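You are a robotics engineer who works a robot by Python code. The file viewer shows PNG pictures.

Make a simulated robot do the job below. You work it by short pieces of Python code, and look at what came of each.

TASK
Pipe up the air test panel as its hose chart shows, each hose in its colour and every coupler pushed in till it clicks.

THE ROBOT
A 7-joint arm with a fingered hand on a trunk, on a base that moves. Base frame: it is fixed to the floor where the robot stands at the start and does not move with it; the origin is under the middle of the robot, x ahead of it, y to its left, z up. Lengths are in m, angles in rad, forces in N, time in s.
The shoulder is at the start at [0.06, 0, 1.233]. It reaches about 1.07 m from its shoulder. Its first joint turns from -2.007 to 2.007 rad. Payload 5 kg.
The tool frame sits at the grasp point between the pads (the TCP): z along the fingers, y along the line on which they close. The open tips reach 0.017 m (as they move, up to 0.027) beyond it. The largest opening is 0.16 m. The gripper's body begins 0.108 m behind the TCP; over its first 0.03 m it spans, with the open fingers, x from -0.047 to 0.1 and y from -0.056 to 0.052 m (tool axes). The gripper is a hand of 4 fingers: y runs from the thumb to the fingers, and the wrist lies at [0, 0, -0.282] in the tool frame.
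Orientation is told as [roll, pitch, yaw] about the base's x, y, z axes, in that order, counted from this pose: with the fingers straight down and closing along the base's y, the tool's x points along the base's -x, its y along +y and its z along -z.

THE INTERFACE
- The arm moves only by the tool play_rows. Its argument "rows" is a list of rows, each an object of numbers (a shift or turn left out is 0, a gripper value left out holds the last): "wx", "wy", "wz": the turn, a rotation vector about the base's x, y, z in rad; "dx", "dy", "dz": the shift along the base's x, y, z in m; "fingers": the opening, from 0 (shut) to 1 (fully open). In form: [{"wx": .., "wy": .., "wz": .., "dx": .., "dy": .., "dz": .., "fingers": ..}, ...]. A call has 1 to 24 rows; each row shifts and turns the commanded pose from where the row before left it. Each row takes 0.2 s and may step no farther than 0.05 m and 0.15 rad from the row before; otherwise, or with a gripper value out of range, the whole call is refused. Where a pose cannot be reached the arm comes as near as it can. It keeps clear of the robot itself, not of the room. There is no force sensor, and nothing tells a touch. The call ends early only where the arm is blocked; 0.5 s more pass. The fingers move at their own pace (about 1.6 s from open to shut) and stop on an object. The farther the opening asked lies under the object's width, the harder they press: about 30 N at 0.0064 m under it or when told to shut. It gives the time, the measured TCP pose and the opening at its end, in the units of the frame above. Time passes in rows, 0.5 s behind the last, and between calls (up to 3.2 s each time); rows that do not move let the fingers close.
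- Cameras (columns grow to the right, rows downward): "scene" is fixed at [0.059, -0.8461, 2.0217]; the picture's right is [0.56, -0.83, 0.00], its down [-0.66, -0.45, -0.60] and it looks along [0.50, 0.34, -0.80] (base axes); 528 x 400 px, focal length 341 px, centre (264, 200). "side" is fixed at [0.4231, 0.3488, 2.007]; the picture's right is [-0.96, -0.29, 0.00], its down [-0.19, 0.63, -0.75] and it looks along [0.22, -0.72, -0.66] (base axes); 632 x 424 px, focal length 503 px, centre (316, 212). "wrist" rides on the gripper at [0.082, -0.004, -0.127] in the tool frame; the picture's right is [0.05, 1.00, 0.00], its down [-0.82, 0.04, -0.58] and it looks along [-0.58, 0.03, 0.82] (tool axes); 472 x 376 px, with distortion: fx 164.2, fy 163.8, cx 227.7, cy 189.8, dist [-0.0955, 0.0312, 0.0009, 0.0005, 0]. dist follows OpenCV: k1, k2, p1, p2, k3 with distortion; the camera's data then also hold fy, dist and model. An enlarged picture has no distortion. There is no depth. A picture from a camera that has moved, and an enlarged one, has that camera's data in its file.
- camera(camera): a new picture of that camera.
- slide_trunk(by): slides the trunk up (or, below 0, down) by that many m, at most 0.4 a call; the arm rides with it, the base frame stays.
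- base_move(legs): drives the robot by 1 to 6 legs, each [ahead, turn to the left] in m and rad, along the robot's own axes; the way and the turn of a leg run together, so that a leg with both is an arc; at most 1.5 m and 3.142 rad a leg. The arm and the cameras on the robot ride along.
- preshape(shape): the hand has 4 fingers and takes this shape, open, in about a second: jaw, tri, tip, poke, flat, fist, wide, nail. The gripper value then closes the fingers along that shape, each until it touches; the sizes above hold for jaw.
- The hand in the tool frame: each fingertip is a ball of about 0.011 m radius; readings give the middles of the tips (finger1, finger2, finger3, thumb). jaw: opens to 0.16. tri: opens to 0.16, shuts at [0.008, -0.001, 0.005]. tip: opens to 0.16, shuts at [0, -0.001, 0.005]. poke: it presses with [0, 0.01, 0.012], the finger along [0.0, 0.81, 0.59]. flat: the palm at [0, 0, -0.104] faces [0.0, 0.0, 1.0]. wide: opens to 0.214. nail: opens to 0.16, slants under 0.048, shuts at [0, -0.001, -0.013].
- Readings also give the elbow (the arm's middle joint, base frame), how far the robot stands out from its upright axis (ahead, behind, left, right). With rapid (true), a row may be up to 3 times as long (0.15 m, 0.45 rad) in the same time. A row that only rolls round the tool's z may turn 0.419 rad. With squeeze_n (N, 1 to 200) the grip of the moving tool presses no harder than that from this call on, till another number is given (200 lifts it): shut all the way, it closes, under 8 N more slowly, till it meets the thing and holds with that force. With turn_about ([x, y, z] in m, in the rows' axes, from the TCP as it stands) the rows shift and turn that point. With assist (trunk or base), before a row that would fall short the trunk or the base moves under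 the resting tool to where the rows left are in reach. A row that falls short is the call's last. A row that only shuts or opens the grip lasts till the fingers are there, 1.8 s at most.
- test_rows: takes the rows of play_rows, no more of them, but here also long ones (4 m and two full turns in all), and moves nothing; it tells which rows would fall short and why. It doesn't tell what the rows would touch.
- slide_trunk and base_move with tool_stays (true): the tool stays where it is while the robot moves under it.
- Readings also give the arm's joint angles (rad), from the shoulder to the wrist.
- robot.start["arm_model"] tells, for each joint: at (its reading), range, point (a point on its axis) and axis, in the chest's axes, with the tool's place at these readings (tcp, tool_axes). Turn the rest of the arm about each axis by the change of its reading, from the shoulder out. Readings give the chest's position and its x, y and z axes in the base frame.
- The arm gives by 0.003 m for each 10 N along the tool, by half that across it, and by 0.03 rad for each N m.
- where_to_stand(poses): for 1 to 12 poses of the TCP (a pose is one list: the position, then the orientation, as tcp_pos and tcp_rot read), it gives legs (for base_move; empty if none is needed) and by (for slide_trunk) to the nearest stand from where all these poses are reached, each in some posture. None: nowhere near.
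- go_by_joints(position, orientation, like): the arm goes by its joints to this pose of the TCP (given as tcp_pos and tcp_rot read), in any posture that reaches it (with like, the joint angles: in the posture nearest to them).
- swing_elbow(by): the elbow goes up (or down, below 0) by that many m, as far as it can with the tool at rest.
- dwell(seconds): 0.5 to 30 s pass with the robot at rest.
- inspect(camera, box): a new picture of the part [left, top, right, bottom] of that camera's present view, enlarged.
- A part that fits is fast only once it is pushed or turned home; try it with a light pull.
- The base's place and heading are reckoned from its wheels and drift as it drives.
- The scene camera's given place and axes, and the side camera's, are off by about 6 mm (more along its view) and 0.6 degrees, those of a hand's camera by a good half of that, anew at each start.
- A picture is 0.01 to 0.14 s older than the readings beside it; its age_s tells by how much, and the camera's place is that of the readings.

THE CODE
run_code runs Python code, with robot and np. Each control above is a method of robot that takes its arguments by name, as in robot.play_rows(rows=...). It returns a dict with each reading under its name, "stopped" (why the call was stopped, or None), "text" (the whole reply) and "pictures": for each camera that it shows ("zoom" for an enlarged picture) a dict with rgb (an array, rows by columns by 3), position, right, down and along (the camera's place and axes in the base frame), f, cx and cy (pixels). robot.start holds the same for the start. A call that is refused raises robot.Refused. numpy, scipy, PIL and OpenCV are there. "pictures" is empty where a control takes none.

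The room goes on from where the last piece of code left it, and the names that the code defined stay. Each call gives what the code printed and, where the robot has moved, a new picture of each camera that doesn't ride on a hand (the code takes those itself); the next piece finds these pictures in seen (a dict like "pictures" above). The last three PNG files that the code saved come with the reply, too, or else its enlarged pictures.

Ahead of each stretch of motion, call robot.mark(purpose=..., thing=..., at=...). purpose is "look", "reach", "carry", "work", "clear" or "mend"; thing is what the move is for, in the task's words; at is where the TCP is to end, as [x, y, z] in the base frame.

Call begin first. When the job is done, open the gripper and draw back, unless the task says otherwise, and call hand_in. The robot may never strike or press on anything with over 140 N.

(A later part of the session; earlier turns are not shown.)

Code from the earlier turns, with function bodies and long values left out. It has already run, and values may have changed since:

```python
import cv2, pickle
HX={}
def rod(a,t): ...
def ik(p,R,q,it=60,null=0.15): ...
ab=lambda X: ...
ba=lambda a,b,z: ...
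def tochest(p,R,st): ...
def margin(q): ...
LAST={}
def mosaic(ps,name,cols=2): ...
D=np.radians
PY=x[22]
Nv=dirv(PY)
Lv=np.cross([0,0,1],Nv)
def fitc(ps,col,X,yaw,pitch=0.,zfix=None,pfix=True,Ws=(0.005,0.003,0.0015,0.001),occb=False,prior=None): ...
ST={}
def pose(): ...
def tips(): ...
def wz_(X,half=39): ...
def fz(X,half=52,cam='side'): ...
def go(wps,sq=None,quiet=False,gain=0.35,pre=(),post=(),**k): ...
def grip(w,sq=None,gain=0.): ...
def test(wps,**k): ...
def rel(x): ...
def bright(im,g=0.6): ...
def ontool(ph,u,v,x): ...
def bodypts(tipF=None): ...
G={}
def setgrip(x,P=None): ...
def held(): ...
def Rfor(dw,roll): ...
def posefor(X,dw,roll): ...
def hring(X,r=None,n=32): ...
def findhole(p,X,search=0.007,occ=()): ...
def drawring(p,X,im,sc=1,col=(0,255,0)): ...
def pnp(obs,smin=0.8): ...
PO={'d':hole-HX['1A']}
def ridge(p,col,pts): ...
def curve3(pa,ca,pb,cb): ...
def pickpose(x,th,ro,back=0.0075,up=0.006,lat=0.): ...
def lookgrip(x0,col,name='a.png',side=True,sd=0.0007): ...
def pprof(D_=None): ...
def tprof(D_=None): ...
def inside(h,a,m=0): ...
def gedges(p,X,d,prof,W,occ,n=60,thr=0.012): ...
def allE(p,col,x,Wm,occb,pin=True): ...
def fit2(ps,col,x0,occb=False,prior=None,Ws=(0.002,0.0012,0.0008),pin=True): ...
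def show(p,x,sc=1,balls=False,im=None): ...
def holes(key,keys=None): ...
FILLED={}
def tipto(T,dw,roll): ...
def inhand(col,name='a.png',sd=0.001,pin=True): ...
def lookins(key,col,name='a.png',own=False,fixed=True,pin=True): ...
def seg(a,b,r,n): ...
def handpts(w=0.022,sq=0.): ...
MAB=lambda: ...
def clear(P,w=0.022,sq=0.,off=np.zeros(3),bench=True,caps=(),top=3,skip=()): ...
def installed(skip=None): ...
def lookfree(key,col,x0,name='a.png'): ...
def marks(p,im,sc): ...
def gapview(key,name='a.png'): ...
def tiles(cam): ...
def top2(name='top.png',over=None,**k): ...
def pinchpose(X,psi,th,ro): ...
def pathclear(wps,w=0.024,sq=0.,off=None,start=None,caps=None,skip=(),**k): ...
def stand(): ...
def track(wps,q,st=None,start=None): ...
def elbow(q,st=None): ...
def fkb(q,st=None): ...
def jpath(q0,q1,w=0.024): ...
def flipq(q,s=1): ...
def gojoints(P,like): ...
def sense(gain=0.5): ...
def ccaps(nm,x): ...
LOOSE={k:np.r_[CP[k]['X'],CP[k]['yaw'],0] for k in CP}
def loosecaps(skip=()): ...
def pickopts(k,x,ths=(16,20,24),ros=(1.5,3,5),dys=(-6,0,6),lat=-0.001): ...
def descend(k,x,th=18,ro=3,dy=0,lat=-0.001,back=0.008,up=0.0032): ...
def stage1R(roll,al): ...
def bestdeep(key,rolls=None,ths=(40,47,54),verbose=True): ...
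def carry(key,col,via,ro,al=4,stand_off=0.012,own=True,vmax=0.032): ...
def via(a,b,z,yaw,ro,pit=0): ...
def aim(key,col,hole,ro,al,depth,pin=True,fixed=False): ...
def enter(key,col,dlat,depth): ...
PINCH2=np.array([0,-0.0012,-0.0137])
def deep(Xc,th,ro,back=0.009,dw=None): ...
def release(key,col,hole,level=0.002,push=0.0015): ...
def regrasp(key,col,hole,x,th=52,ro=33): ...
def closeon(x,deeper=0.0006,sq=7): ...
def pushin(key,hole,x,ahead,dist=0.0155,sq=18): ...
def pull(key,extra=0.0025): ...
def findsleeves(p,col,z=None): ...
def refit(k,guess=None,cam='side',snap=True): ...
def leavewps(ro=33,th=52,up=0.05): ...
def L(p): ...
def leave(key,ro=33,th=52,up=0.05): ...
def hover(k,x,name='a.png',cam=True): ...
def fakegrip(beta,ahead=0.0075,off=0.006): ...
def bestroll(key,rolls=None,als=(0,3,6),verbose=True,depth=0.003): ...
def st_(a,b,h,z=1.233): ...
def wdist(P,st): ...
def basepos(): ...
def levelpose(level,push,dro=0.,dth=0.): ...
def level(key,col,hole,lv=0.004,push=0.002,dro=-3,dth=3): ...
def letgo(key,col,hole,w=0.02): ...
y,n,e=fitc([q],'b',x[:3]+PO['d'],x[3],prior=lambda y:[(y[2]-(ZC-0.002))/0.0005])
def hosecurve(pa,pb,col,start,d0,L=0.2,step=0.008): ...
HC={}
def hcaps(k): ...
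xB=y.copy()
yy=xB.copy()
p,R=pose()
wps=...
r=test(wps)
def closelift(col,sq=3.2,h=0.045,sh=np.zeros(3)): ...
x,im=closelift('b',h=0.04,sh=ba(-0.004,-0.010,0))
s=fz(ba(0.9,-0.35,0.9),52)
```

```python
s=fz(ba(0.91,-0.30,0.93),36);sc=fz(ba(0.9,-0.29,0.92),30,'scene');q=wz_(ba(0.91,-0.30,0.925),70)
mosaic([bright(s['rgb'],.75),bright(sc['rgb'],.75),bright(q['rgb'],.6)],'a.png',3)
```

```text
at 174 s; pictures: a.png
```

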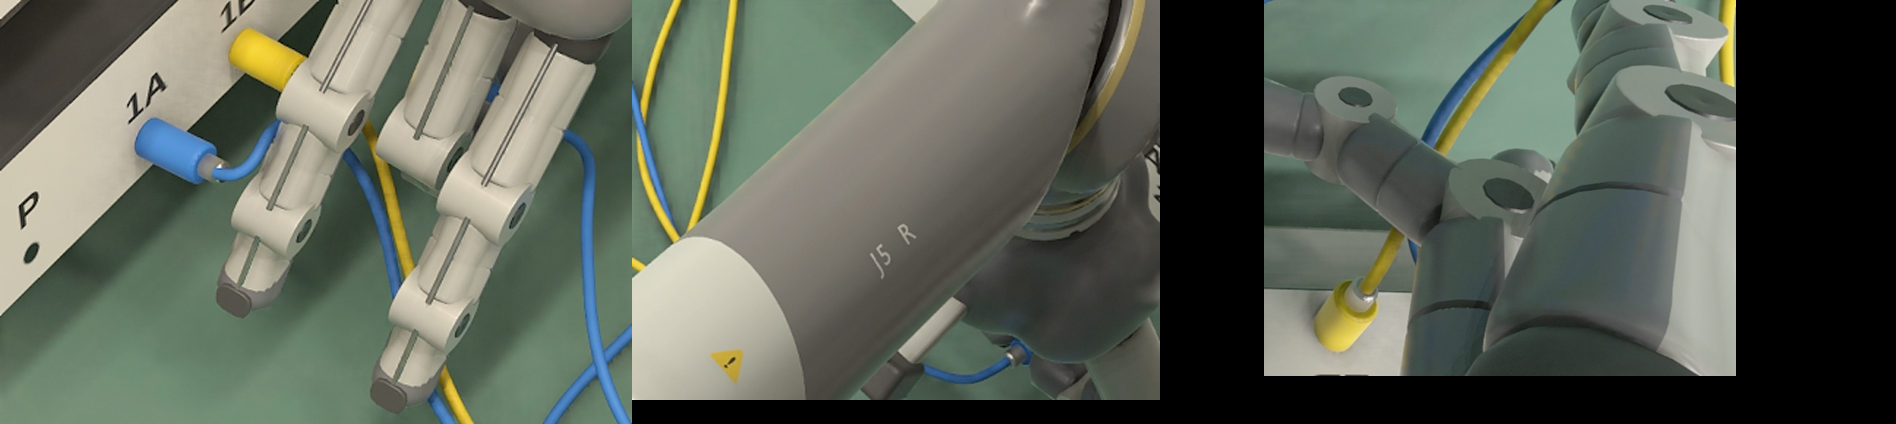

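```python
o=bestroll('2A',als=(0,3,6),depth=0.006);al,ro=3,o[1][1]
res_=carry('2A','b',[],ro,al,vmax=0.02,stand_off=0.010)
```

```text
2A [(0, 34, 7.9, 'front', 'pawl'), (3, 36, 8.0, 'front', 'lift'), (6, 36, 9.7, 'front', 'lift')]
clear 19 [(0.9, 4, 'front', '1A'), (19.7, 18, 'front', 'terminal'), (21.3, 0, 'front', '1B'), (24.8, 18, 'front', 'lift')]
8 rows: every row is in reach
rows 9 t 175.4 at [ 0.927  -0.3854  0.9375] dev mm [ 1.   0.2 -1.1] [ 0.007 -0.001  0.002] w 0.0101 q [1.197, 1.721, 1.6, 1.072, 2.595, -1.588, 1.782]
elbow [ 0.46 -0.44  1.17]
holes [('P', 1.0), ('2B', 0.97), ('3A', 0.03), ('3B', 0.94), ('2A', 0.95)] err 0.48 off [ 2.  -3.  -1.3]
in hand [-8.8 -1.9 -8.1] ahead 9.8 offset 3.4 beta 13.7 yaw -2.5 pitch 3.9 {'s': (32, 0.5), 'p': (26, 0.3), 't': (20, 0.6)} w 0.0101
tip from hole [-11.4  -0.8  -0. ] centre [-35.3   0.2  -1.6]
at 175 s; pictures: scene, side, a.png
```

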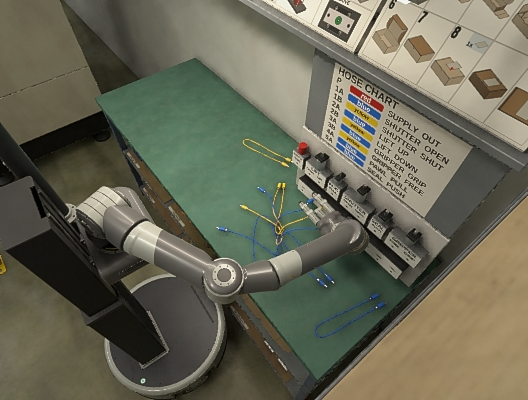

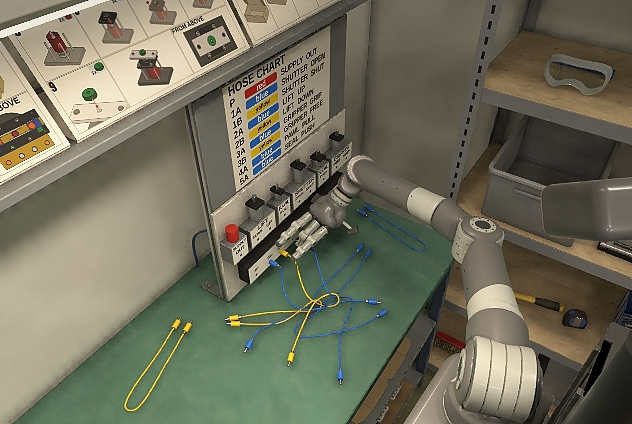

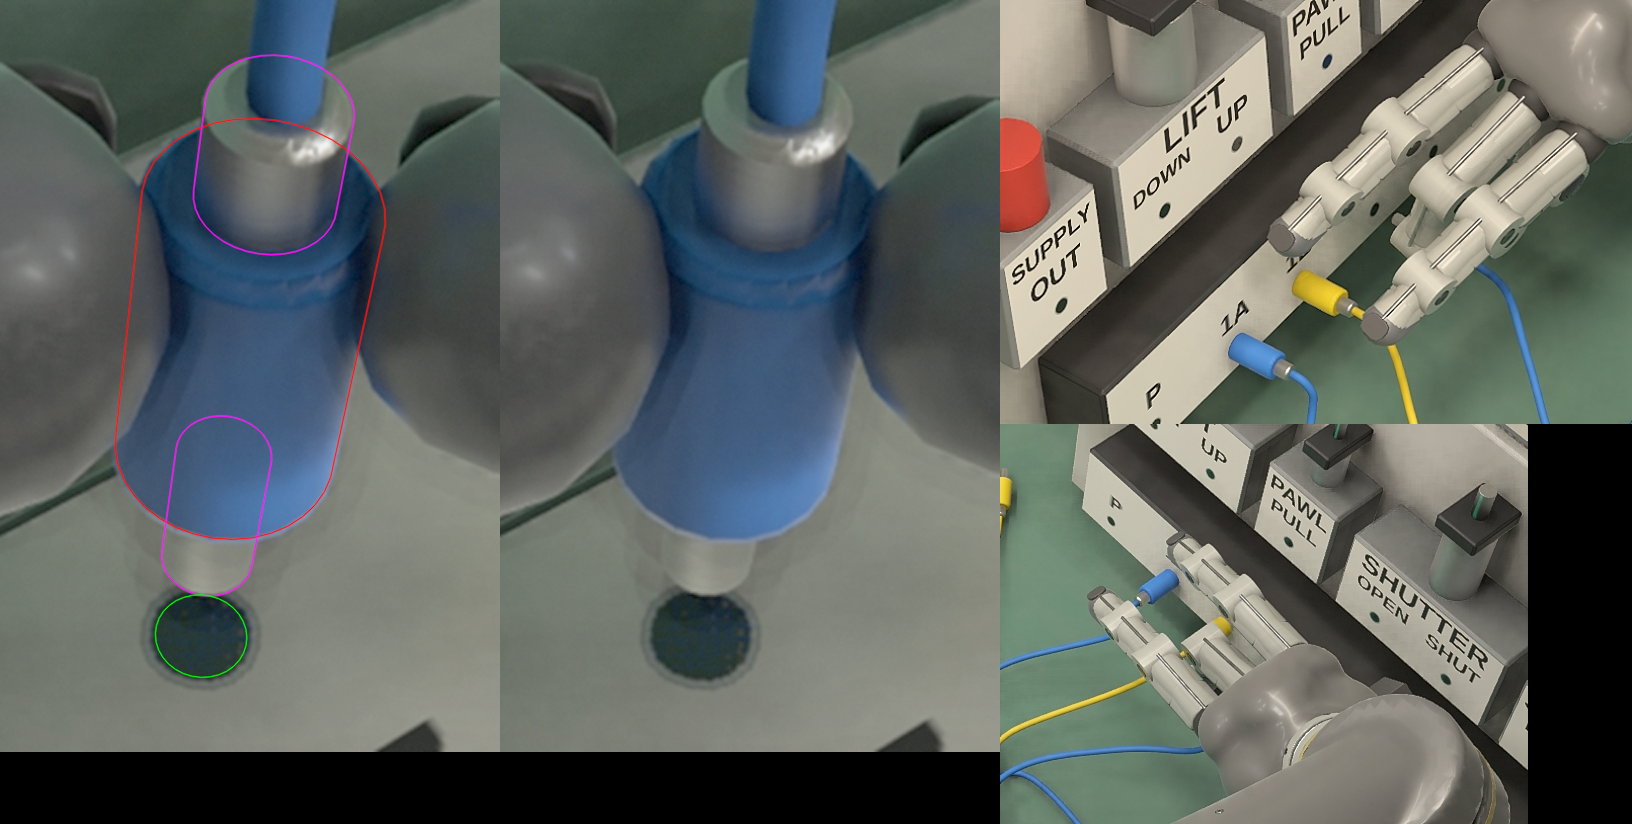

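```python
x,hole,tip=res_;al,ro=2,35
robot.mark(purpose='work',thing='blue hose coupler into socket 2A',at=L(tipto(hole+0.005*Nv,stage1R(D(ro),D(al)),D(ro))[0]))
x,hole,tip=aim('2A','b',hole,ro,al,-0.0008)
```

```text
[(np.float64(9.3), 'front', 'terminal'), (np.float64(14.5), 'front', 'pawl')] [(np.float64(11.8), 'front', 'lift')]
rows 3 t 176.4 at [ 0.937  -0.3855  0.9386] dev mm [ 0.1 -0.2  0.4] [-0.002  0.001 -0.005] w 0.0101 q [1.131, 1.691, 1.587, 0.99, 2.62, -1.641, 1.798]
holes [('P', 1.0), ('2B', 0.95), ('3A', 0.13), ('3B', 0.94)] err 0.14 off [ 2.  -2.  -2.1]
in hand [-8.5 -2.  -8.5] ahead 9.5 offset 3.0 beta 13.6 yaw -1.0 pitch 1.8 {'s': (28, 0.5), 'p': (30, 0.2), 't': (20, 0.3)} w 0.0101
tip from hole [-1.2 -1.2  1.1] centre [-25.2  -0.8   0.4]
at 176 s; pictures: scene, side, a.png
```

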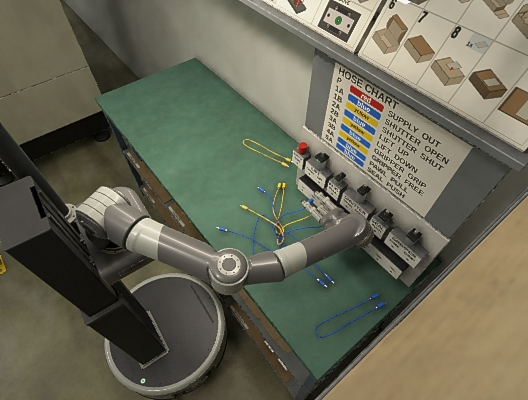

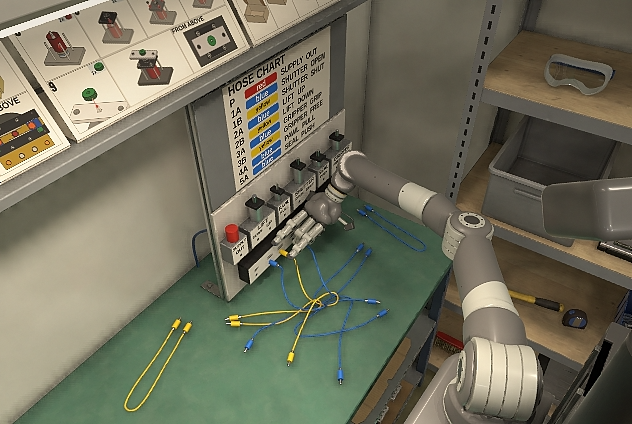

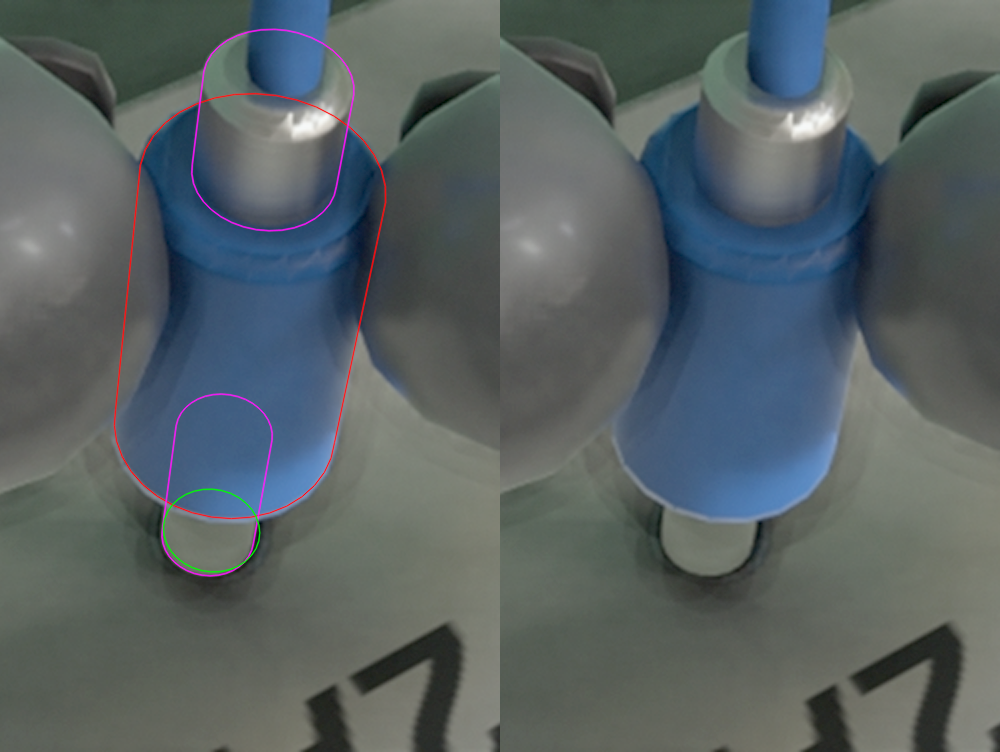

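```python
dl=(hole-tip);dl-=Nv*(dl@Nv)
x,hole,tip=enter('2A','b',dl*0.9,0.004)
```

```text
rows 3 t 177.2 at [ 0.941  -0.3844  0.9376] dev mm [-0.7 -0.4 -1.7] [-0.002  0.    -0.006] w 0.0095 q [1.121, 1.693, 1.585, 0.976, 2.62, -1.639, 1.792]
holes [('P', 1.0), ('2B', 0.96), ('3A', 0.13), ('3B', 0.95)] err 0.14 off [ 3.2 -1.6 -1.1]
in hand [-9.1 -1.4 -6.9] ahead 9.8 offset 5.5 beta 7.5 yaw -4.6 pitch 6.8 {'s': (27, 0.4), 't': (8, 2.1)} w 0.0095
tip from hole [ 2.3 -0.7  0.6] centre [-21.5   1.2  -2.3]
at 177 s; pictures: scene, side, a.png
```

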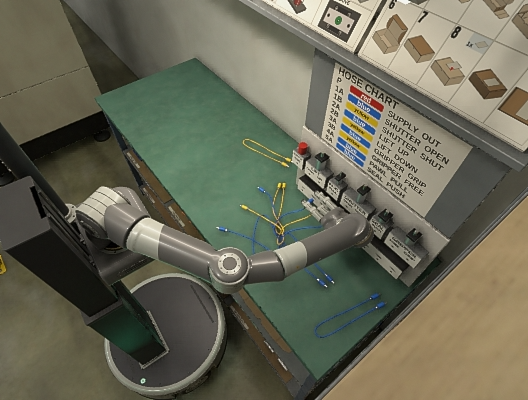

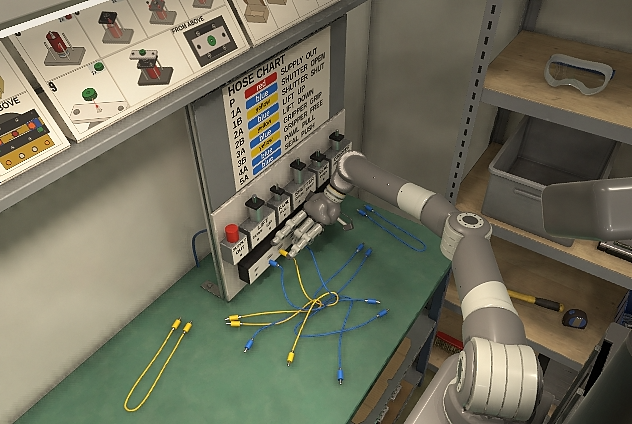

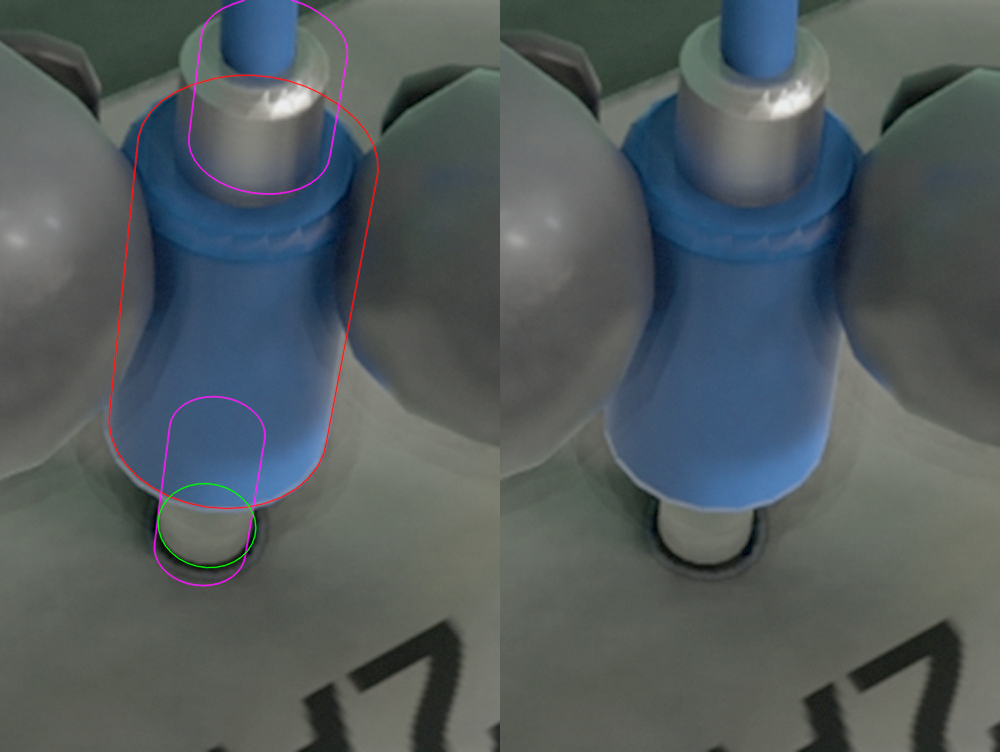

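```python
def pushpose(dist,lv=0.,dth=0.,dro=0.):
    p,R=pose();up=np.cross(Nv,R[:,1]);up/=np.linalg.norm(up);c=p+R@PINCH2;M=rod(Nv,D(dro))@rod(R[:,1],-D(dth));return c+dist*Nv+lv*up+M@(p-c),M@R
for dist in(0.006,0.013):
    for dth in(0,6,12,18):
        print(dist,dth,[(dro,float(clear(pushpose(dist,0.001,dth,dro),0.009,1.0,hole-HX['2A'],caps=installed(),top=1)[0][0])) for dro in(-4,-2,0,2,4)])
P=pushpose(0.006,0.0012,4)
go([P+(0.002,)],gain=0,ease=False,sq=10,pre=[{}],wmax=0.05,post=[{}]);gapview('2A')
```

```text
0.006 0 [(-4, -10.3), (-2, -7.7), (0, -4.6), (2, -1.6), (4, 1.4)]
0.006 6 [(-4, -7.8), (-2, -4.7), (0, -1.7), (2, 1.3), (4, 4.2)]
0.006 12 [(-4, -4.7), (-2, -1.7), (0, 1.3), (2, 4.1), (4, 7.0)]
0.006 18 [(-4, -1.6), (-2, 1.3), (0, 4.2), (2, 7.0), (4, 9.8)]
0.013 0 [(-4, -10.9), (-2, -7.7), (0, -4.6), (2, -1.6), (4, 1.4)]
0.013 6 [(-4, -7.8), (-2, -4.7), (0, -1.7), (2, 1.3), (4, 4.0)]
0.013 12 [(-4, -4.7), (-2, -1.7), (0, 1.3), (2, 4.0), (4, 4.5)]
0.013 18 [(-4, -1.6), (-2, 1.3), (0, 4.2), (2, 4.6), (4, 5.1)]
rows 6 t 178.5 at [ 0.9479 -0.3852  0.9388] dev mm [-0.9 -0.8 -0.2] [ 0.001  0.002 -0.003] w 0.0086 q [1.157, 1.709, 1.597, 1.031, 2.576, -1.552, 1.77]
at 178 s; pictures: scene, side, a.png
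```

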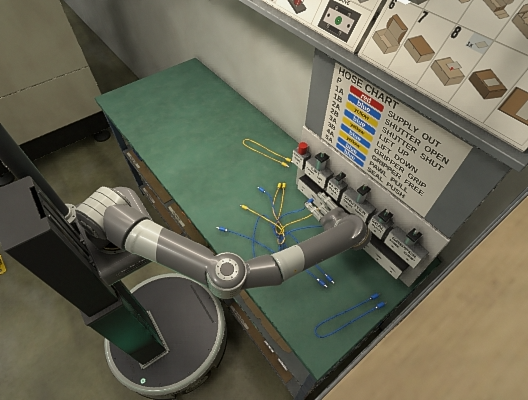

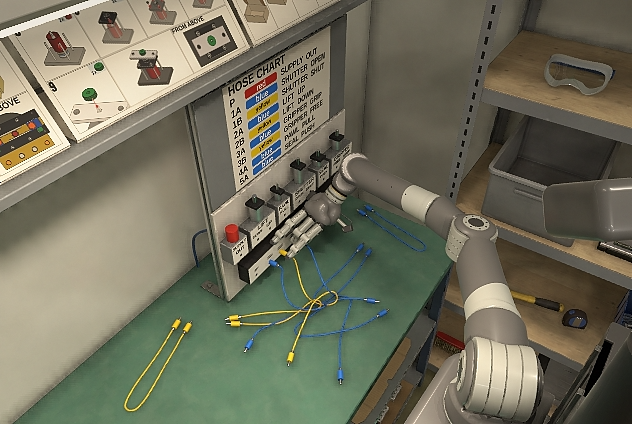

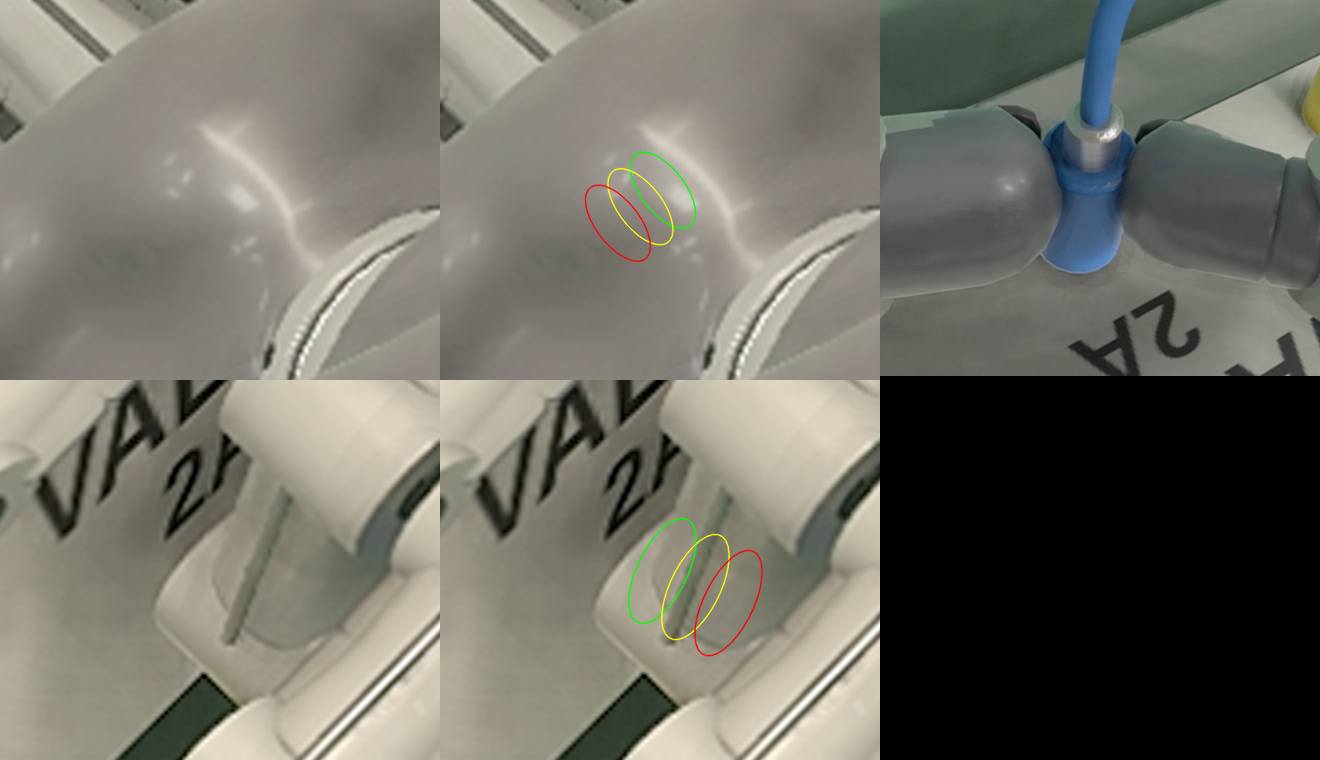

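```python
print(LAST['fingertips'],[np.round(ab(t-PO['d']),4) for t in tips()])
G['d'][1]=-0.03;G['d'][2]=np.sin(D(17));G['d'][0]=-np.cos(D(17));G['d']/=np.linalg.norm(G['d'])
x,hole,tip=lookins('2A','b',pin=False)
```

```text
[[0.0299, 0.0949, 0.0037], [0.0, 0.0127, -0.0112], [-0.0303, 0.0983, 0.0027], [0.0003, -0.0177, -0.0152]] [array([ 0.9111, -0.2997,  0.9818]), array([ 0.94  , -0.3794,  0.9557]), array([ 0.9671, -0.3058,  1.0035]), array([ 0.9405, -0.4065,  0.9413])]
holes [('P', 1.0), ('2B', 0.95), ('3A', 0.12), ('3B', 0.92)] err 0.08 off [ 3.2 -1.8 -2.6]
in hand [-7.8 -2.1 -6.4] ahead 9.7 offset 4.4 beta 18.9 yaw 0.5 pitch 1.3 {'s': (25, 0.5), 't': (18, 0.4)} w 0.0086
tip from hole [7.8 0.4 0.1] centre [-16.2   0.2  -0.5]
at 178 s; pictures: a.png
```

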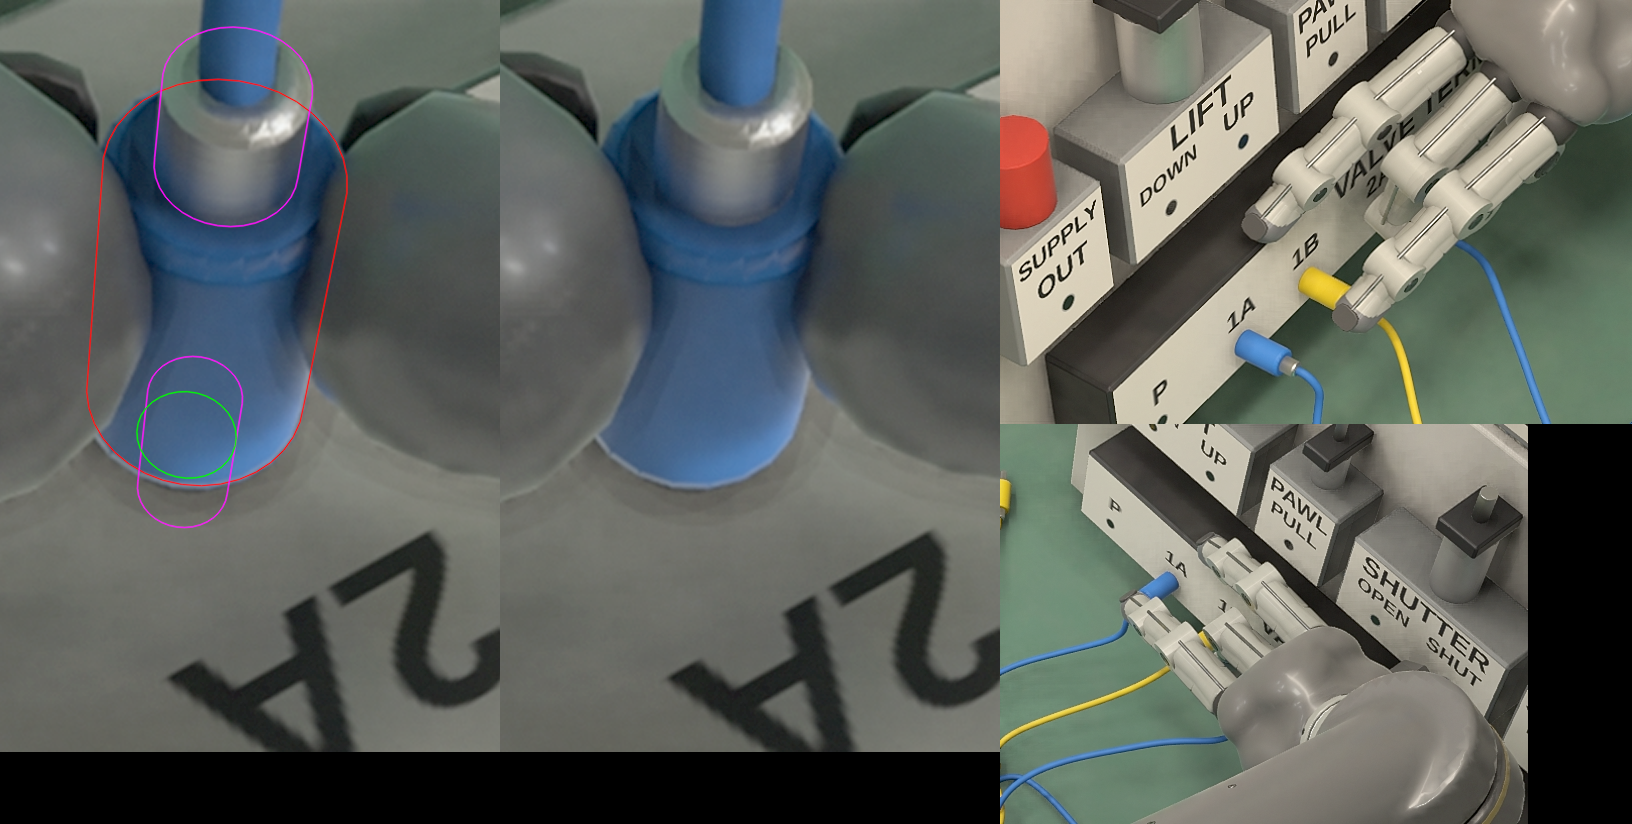

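```python
def pushpose(dist,lv=0.,dth=0.,dro=0.,c=None):
    p,R=pose();up=np.cross(Nv,R[:,1]);up/=np.linalg.norm(up);c0=p+R@PINCH2;ca=c0 if c is None else c
    M=rod(R[:,1],-D(dth));p1=c0+M@(p-c0);M2=rod(Nv,D(dro));return ca+M2@(p1-ca)+dist*Nv+lv*up,M2@M@R
P1=pushpose(0.002,-0.0005,10,3,hole);P2=pushpose(0.012,-0.0005,14,3,hole)
print(clear(P1,0.008,1.15,PO['d'],caps=installed(),top=2),clear(pushpose(0.0065,-0.0005,14,3,hole),0.008,1.15,PO['d'],caps=installed(),top=2))
go([P1+(0.002,),P2+(0.003,)],gain=0,ease=False,sq=22,wmax=0.07,post=[{}]);gapview('2A')
G['d']=np.array([-np.cos(D(33)),-0.03,np.sin(D(33))]);G['c']=PINCH2+0.008*G['d']+0.004*np.array([np.sin(D(33)),0,np.cos(D(33))])
```

```text
[(np.float64(3.3), 'front', 'terminal'), (np.float64(8.8), 'thumb', 'terminal')] [(np.float64(4.8), 'thumb', 'terminal'), (np.float64(5.3), 'front', 'terminal')]
rows 8 t 180.1 at [ 0.9629 -0.3853  0.9401] dev mm [-5.1 -2.3  0.2] [-0.     0.005 -0.   ] w 0.0066 q [1.3, 1.84, 1.662, 1.22, 2.416, -1.276, 1.709]
at 180 s; pictures: scene, side, a.png
```

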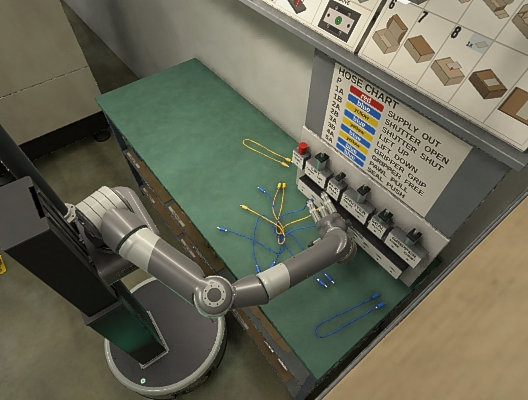

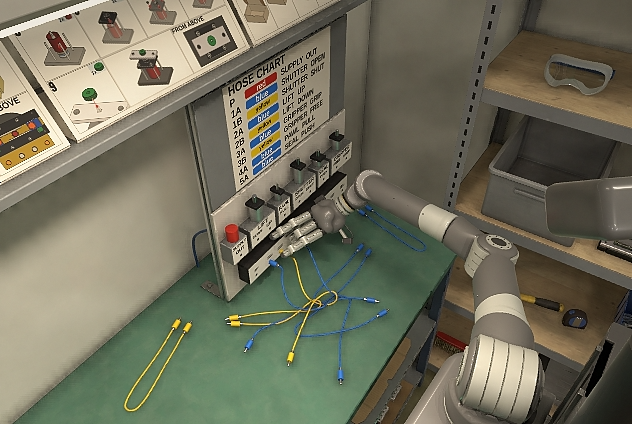

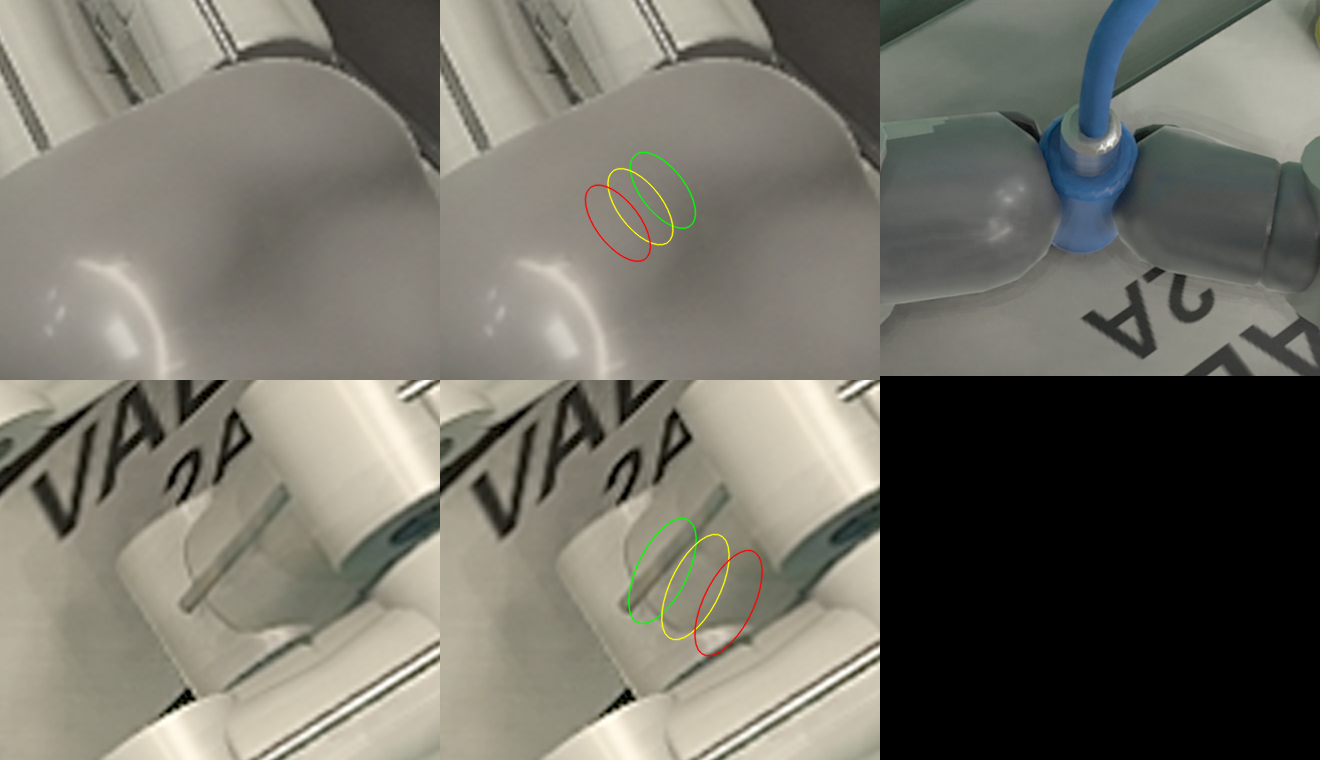

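```python
def depthfit(key,col,name='a.png',gaps=(0,0.0027)):
    hole=holes(key);q=wz_(hole-0.012*Nv,26);best=None
    for g0 in gaps:
        X=hole-(0.012+g0)*Nv
        pr=lambda y:np.r_[((y[:3]-hole)@Lv+(y[3]-PY)*(-(y[:3]-hole)@Nv))/0.0003,((y[:3]-hole)[2]+y[4]*(-(y[:3]-hole)@Nv))/0.0003,(y[3]-PY)/0.02,y[4]/0.02]
        x,n,e=fitc([q],col,X,PY,0,occb=True,pfix=False,prior=pr,Ws=(0.002,0.001));x,info=fit2([q],col,x,True,prior=pr,pin=False)
        print('gap',round(1000*(-(x[:3]-hole)@Nv-0.012),1),'yaw',round(np.degrees(x[3]-PY),1),'pitch',round(np.degrees(x[4]),1),info)
    ims=[bright(show(q,np.r_[hole-(0.012+g)*Nv,PY,0],2),.6)[:,200:744] for g in gaps]+[bright(cv2.resize(q['rgb'],None,fx=2,fy=2,interpolation=cv2.INTER_CUBIC),.6)[:,200:744]]
    mosaic(ims,name,3);return x,hole
x,hole=depthfit('2A','b');print(LAST['fingertips'])
```

```text
holes [('P', 1.0), ('2B', 0.97), ('3A', 0.11), ('3B', 0.98)] err 0.12 off [ 7.  -1.2 -1.2]
gap -0.1 yaw 0.7 pitch 4.0 {'s': (21, 0.3), 't': (13, 0.5)}
gap -0.2 yaw 0.7 pitch 4.0 {'s': (21, 0.3), 't': (13, 0.5)}
[[0.0299, 0.0949, 0.0037], [0.0, 0.0127, -0.0112], [-0.0293, 0.0948, 0.004], [-0.0004, -0.0168, -0.0145]]
at 180 s; pictures: a.png
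```

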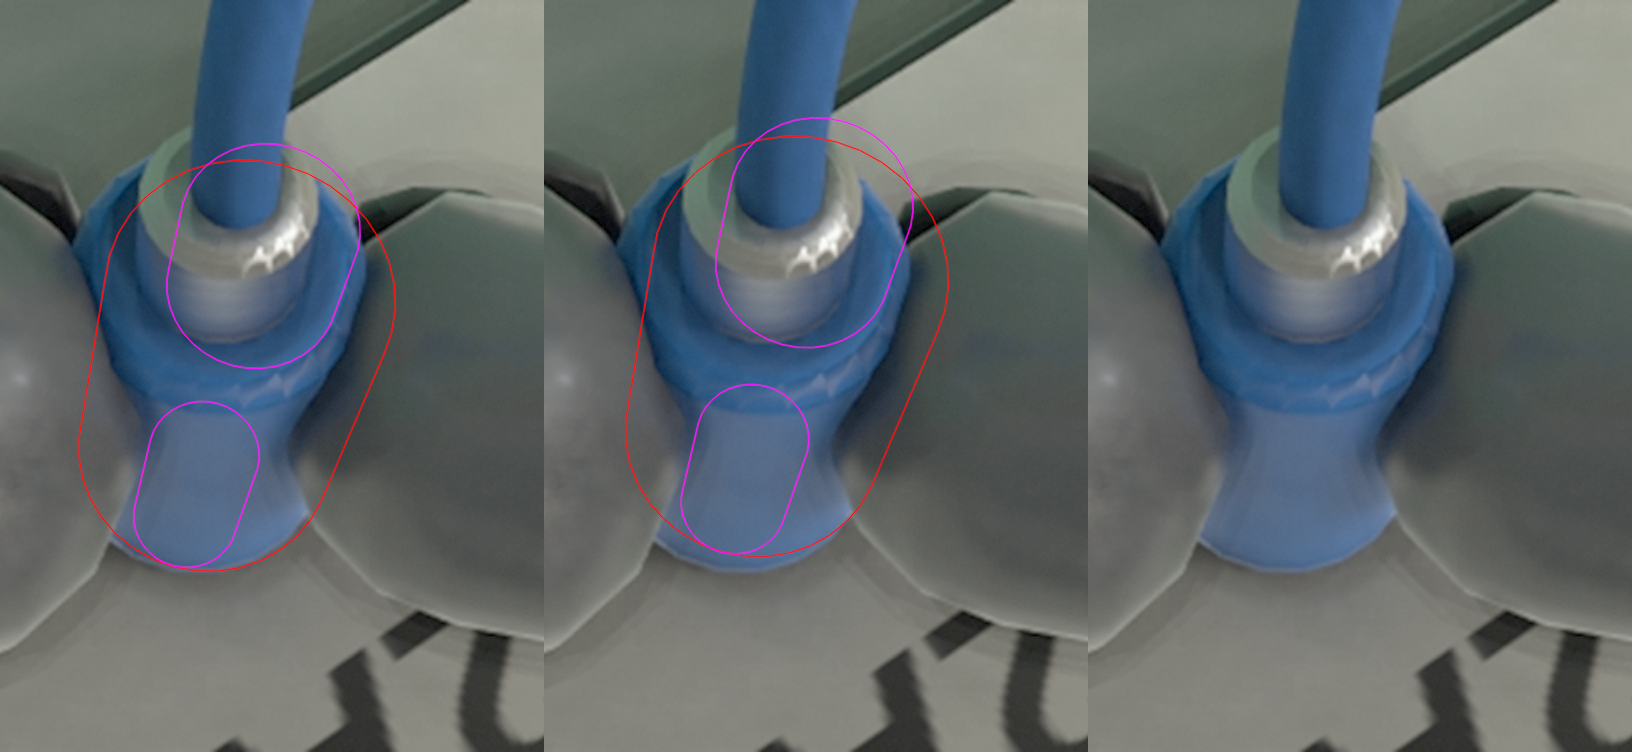

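```python
def pull(key,col,extra=0.005):
    p,R=pose();give=-ST['dev'][0]@Nv
    robot.mark(purpose='work',thing='light pull on the coupler in '+key,at=L(p-(give+extra)*Nv))
    go([(p-(give+extra)*Nv,R,0.003)],gain=0,ease=False,post=[{}]);return depthfit(key,col)
x,hole=pull('2A','b')
```

```text
rows 5 t 181.5 at [ 0.9528 -0.3853  0.9401] dev mm [ 2.3 -2.2  0.1] [ 0.003  0.002 -0.003] w 0.0048 q [1.316, 1.838, 1.656, 1.246, 2.414, -1.265, 1.714]
holes [('P', 0.05), ('2B', 0.77), ('3A', 0.16), ('3B', 0.67)] err 0.02 off [-0.5 -1.9 -2.3]
gap 1.5 yaw -0.3 pitch 3.8 {'s': (22, 0.3), 't': (12, 0.3)}
gap 1.4 yaw -0.3 pitch 3.8 {'s': (22, 0.3), 't': (12, 0.3)}
at 182 s; pictures: scene, side, a.png
```

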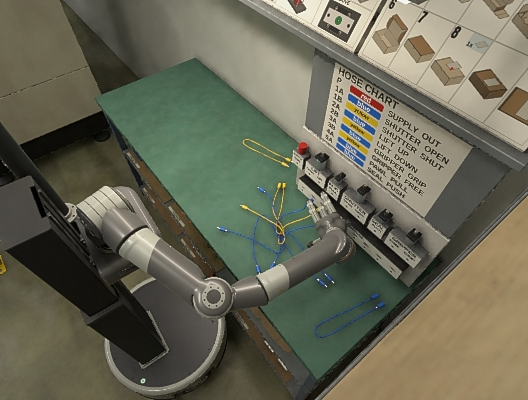

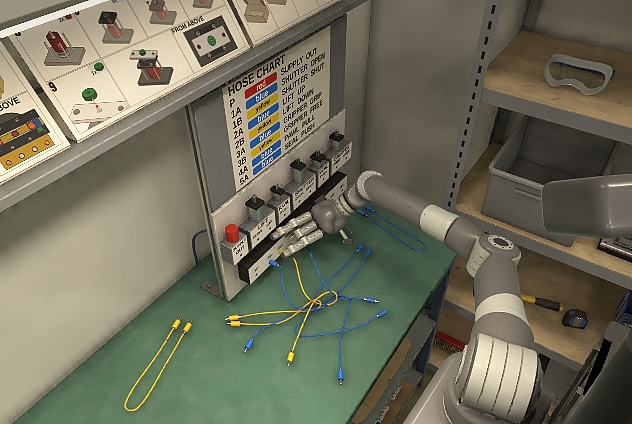

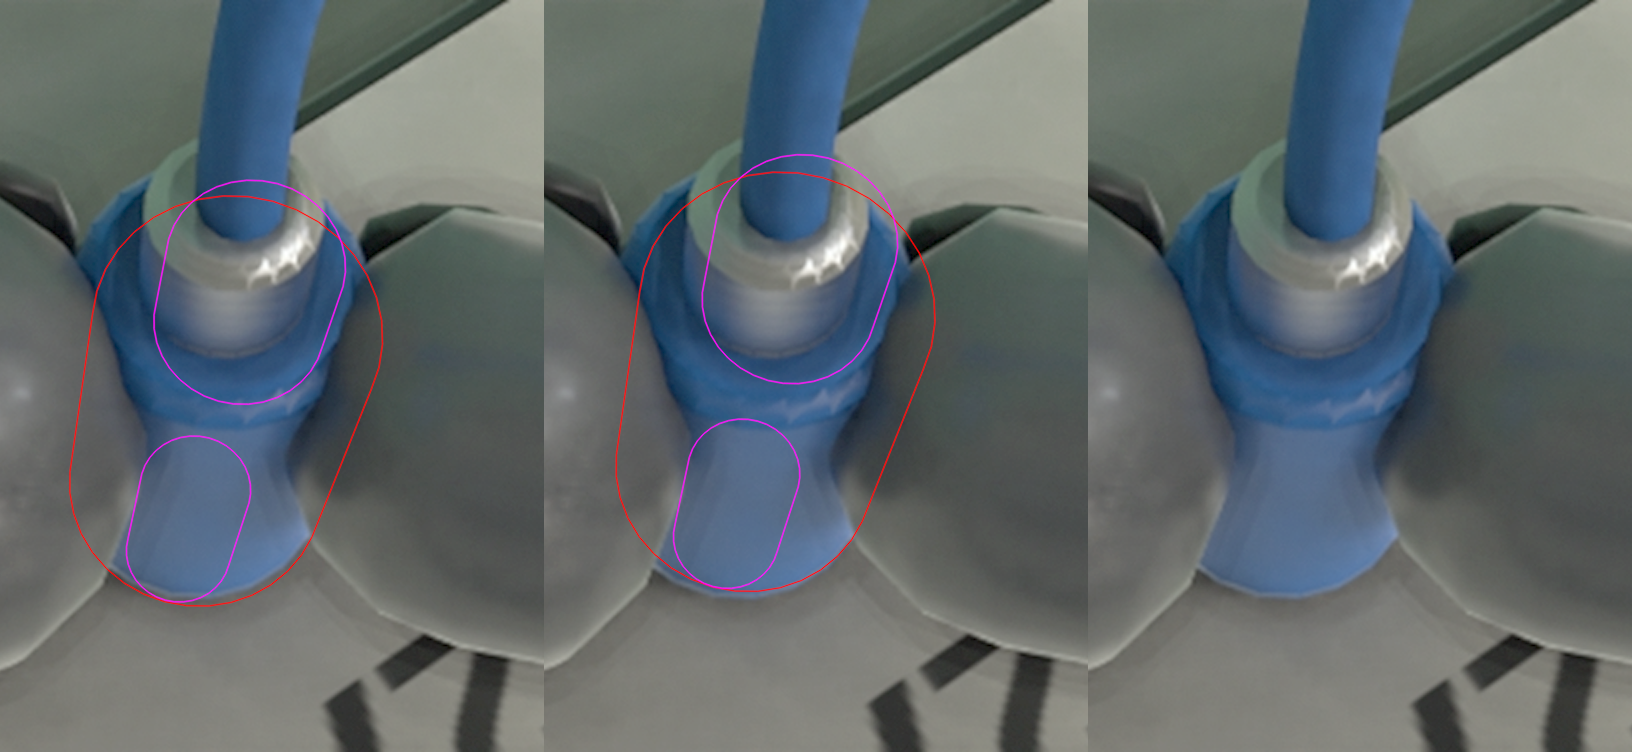

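```python
FILLED['2A']='b';LOOSE.pop('B2a',None);PO['d']=ba(0.002,-0.002,-0.002)
refit('Y1b');refit('Y1a');x=LOOSE['Y1b']
q0=np.array(LAST['joint angles']);lw=leavewps(ro=38,th=34)
for A in(pinchpose(ba(0.78,-0.20,1.05),30,55,0),pinchpose(ba(0.78,-0.08,1.07),40,58,0),pinchpose(ba(0.765,0.0,1.08),48,58,0)):
    qa,e,m,s_=track(lw+[A],q0,start=pose());print('A',np.round(qa,2),e,m,s_,np.round(ab(elbow(qa)),2))
    for B in(pinchpose(ba(0.85,0.05,1.03),10,45,0),pinchpose(ba(0.92,0.07,1.02),-20,35,0),pinchpose(ba(1.0,0.06,1.0),-60,25,0)):
        qf=flipq(qa,-1);qb,e,m,s_=track([B],qf,start=A);print('  B',np.round(qb,2),e,m,s_,end=' ');jpath(qa,qb)
```

```text
Y1b side [ 1.0491 -0.0184] -70.4 78 0.65
Y1a side [ 1.0818 -0.0092] -75.4 79 0.29
A [ 1.81  1.53  1.47  2.39  1.69 -0.6   1.71] 0.0 0.14 0.15 [ 0.36 -0.38  1.24]
  B [ 0.81  1.24  1.4   2.36 -2.67  1.31 -0.32] 0.0 0.06 0.25 dev 0.209 zmin 0.962 amax 0.859 (np.float64(80.4), 'thumb', 'bench')
  B [ 0.39  1.06  1.2   1.91 -2.23  1.43 -0.09] 0.0 0.1 0.25 dev 0.197 zmin 0.944 amax 0.928 (np.float64(63.0), 'thumb', 'knob')
  B [ 0.02  1.12  0.86  1.23 -1.73  1.56 -0.03] 0.0 0.11 0.25 dev 0.155 zmin 0.913 amax 1.005 (np.float64(1.8), 'cam', 'supply')
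A [ 1.62  1.45  1.47  2.48  1.49 -0.47  1.92] 0.0 0.09 0.15 [ 0.43 -0.36  1.27]
  B [ 0.82  1.28  1.41  2.36 -2.68  1.34 -0.36] 0.0 0.05 0.25 dev 0.22 zmin 0.962 amax 0.859 (np.float64(81.0), 'thumb', 'bench')
  B [ 0.37  1.03  1.17  1.91 -2.2   1.39 -0.06] 0.0 0.06 0.21 dev 0.202 zmin 0.943 amax 0.928 (np.float64(76.8), 'thumb', 'bench')
  B [ 0.01  1.11  0.83  1.23 -1.7   1.54 -0.03] 0.0 0.07 0.19 dev 0.159 zmin 0.912 amax 1.005 (np.float64(18.1), 'front', 'bench')
A [ 1.47  1.42  1.49  2.52  1.42 -0.47  2.04] 0.0 0.05 0.15 [ 0.48 -0.34  1.29]
  B [ 0.81  1.25  1.4   2.36 -2.67  1.31 -0.33] 0.0 0.04 0.2 dev 0.221 zmin 0.964 amax 0.859 (np.float64(82.7), 'thumb', 'bench')
  B [ 0.36  1.    1.14  1.91 -2.17  1.35 -0.04] 0.0 0.04 0.18 dev 0.205 zmin 0.944 amax 0.928 (np.float64(77.4), 'thumb', 'bench')
  B [-0.    1.09  0.8   1.23 -1.67  1.52 -0.03] 0.0 0.04 0.17 dev 0.166 zmin 0.913 amax 1.005 (np.float64(18.3), 'front', 'bench')
at 182 s; pictures: 994_zoom.png, 996_zoom.png
```

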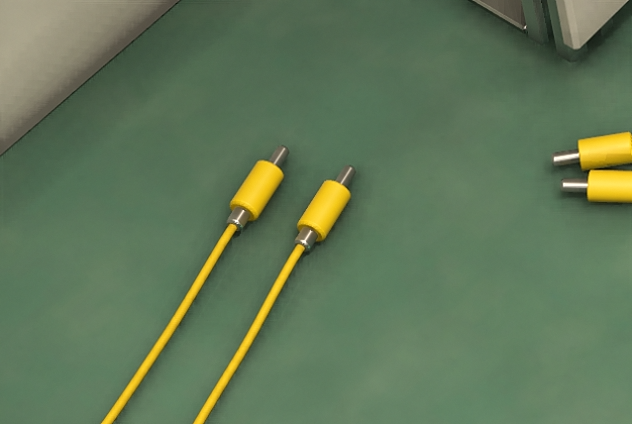

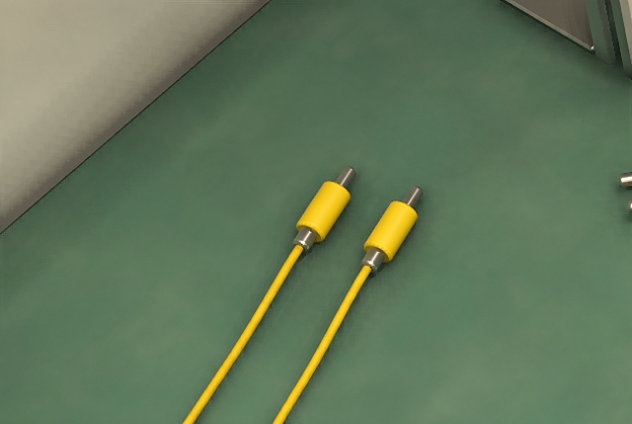

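```python
rng=np.random.default_rng(0);cands=[];hvY=pickpose(LOOSE['Y1b'],14,2,back=0.015,up=0.05)
ql,_,_,_=track(lw,q0,start=pose())
for i in range(140):
    A=pinchpose(ba(rng.uniform(.76,.84),rng.uniform(-.22,0),rng.uniform(1.04,1.14)),rng.uniform(20,55),rng.uniform(58,82),rng.uniform(-5,10))
    B=pinchpose(ba(rng.uniform(.86,.98),rng.uniform(.02,.10),rng.uniform(1.0,1.10)),rng.uniform(-30,25),rng.uniform(35,70),0)
    qa,e=ik(*tochest(*A,stand()),ql,it=30,null=0.03);qb,e2=ik(*tochest(*B,stand()),np.array([.5,1.1,1.25,2.0,-2.0,1.1,-.3]),it=30,null=0.03)
    if e>1e-3 or e2>1e-3 or qa[5]>-0.1 or qb[5]<0.1 or margin(qa)<0.1 or margin(qb)<0.1: continue
    ps=[fkb(qa+(qb-qa)*t) for t in np.linspace(0,1,15)];P=np.array([p for p,_ in ps]);dev=np.linalg.norm(P-np.linspace(P[0],P[-1],15),axis=1).max();dip=min(P[0,2],P[-1,2])-P[:,2].min()
    Ln=np.linalg.norm(A[0]-lw[-1][0])+np.linalg.norm(np.diff(P,axis=0),axis=1).sum()+np.linalg.norm(hvY[0]-B[0])
    if dev<0.15 and dip<0.035: cands.append((Ln,dev,dip,A,B,qa,qb))
cands.sort(key=lambda t:t[0])
for c in cands[:5]:
    print(np.round(c[:3],3),ab(c[3][0]),ab(c[4][0]),np.round(c[5],2),np.round(c[6],2),end=' ');jpath(c[5],c[6])
```

```text
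[0.999 0.12  0.028] [ 0.8357 -0.0605  1.0729] [0.9136 0.0378 1.0767] [ 1.6   1.87  1.48  2.34  1.61 -0.55  1.7 ] [ 0.82  0.9   1.35  2.09 -1.88  0.78 -0.69] dev 0.12 zmin 1.045 amax 0.914 (np.float64(68.6), 'thumb', 'supply')
[1.004 0.098 0.025] [ 0.8035 -0.1197  1.0966] [0.9755 0.0586 1.0663] [ 1.82  2.1   1.54  2.31  2.07 -0.76  1.15] [ 0.7   1.01  1.28  1.89 -1.8   0.73 -0.91] dev 0.098 zmin 1.039 amax 0.975 (np.float64(-22.4), 'rear', 'supply')
[1.038 0.147 0.017] [ 0.8283 -0.1917  1.0767] [0.8792 0.0262 1.0225] [ 1.74  1.82  1.62  2.22  2.   -0.82  1.53] [ 0.93  1.03  1.28  2.29 -2.42  0.69 -0.35] dev 0.147 zmin 1.004 amax 0.932 (np.float64(-7.4), 'rear', 'supply')
[1.059 0.137 0.021] [ 0.8247 -0.0531  1.0977] [0.9365 0.0566 1.0888] [ 1.51  1.63  1.61  2.4   1.57 -0.7   1.93] [ 0.78  0.92  1.34  2.05 -1.94  0.74 -0.65] dev 0.137 zmin 1.066 amax 0.937 (np.float64(87.7), 'thumb', 'knob')
at 182 s; pictures: none, as the robot has not moved
```

```python
A,B=cands[0][3],cands[0][4];qbb=cands[0][6]
w=leavewps(38,34);pathclear(w+[A],w=0.021);r=test(w+[A])
if 'every row' in r['text']:
    w=leave('2A',38,34);robot.mark(purpose='reach',thing='yellow hose coupler for 2B',at=L(hvY[0]))
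    go(w+[A],fing=0.022);gapview('2A')
    qa=np.array(LAST['joint angles']);qb,e=ik(*tochest(*B,stand()),qbb,it=20,null=0.0);jpath(qa,qb);print(np.round(qb,2))
```

```text
clear 55 [(3.3, 0, 'thumb', '2A'), (5.0, 0, 'front', 'lift'), (6.2, 0, 'finger', '2A'), (80.8, 23, 'thumb', '1B')]
14 rows: every row is in reach
rows 14 t 186.2 at [ 0.836  -0.0611  1.0734] dev mm [ 0.6 -1.7  1.3] [ 0.002 -0.    -0.001] w 0.0212 q [1.609, 1.943, 1.515, 2.339, 1.62, -0.632, 1.7]
dev 0.123 zmin 1.047 amax 0.914 (np.float64(60.7), 'thumb', 'supply')
[ 0.82  0.9   1.35  2.09 -1.87  0.78 -0.69]
at 186 s; pictures: scene, side, a.png
```

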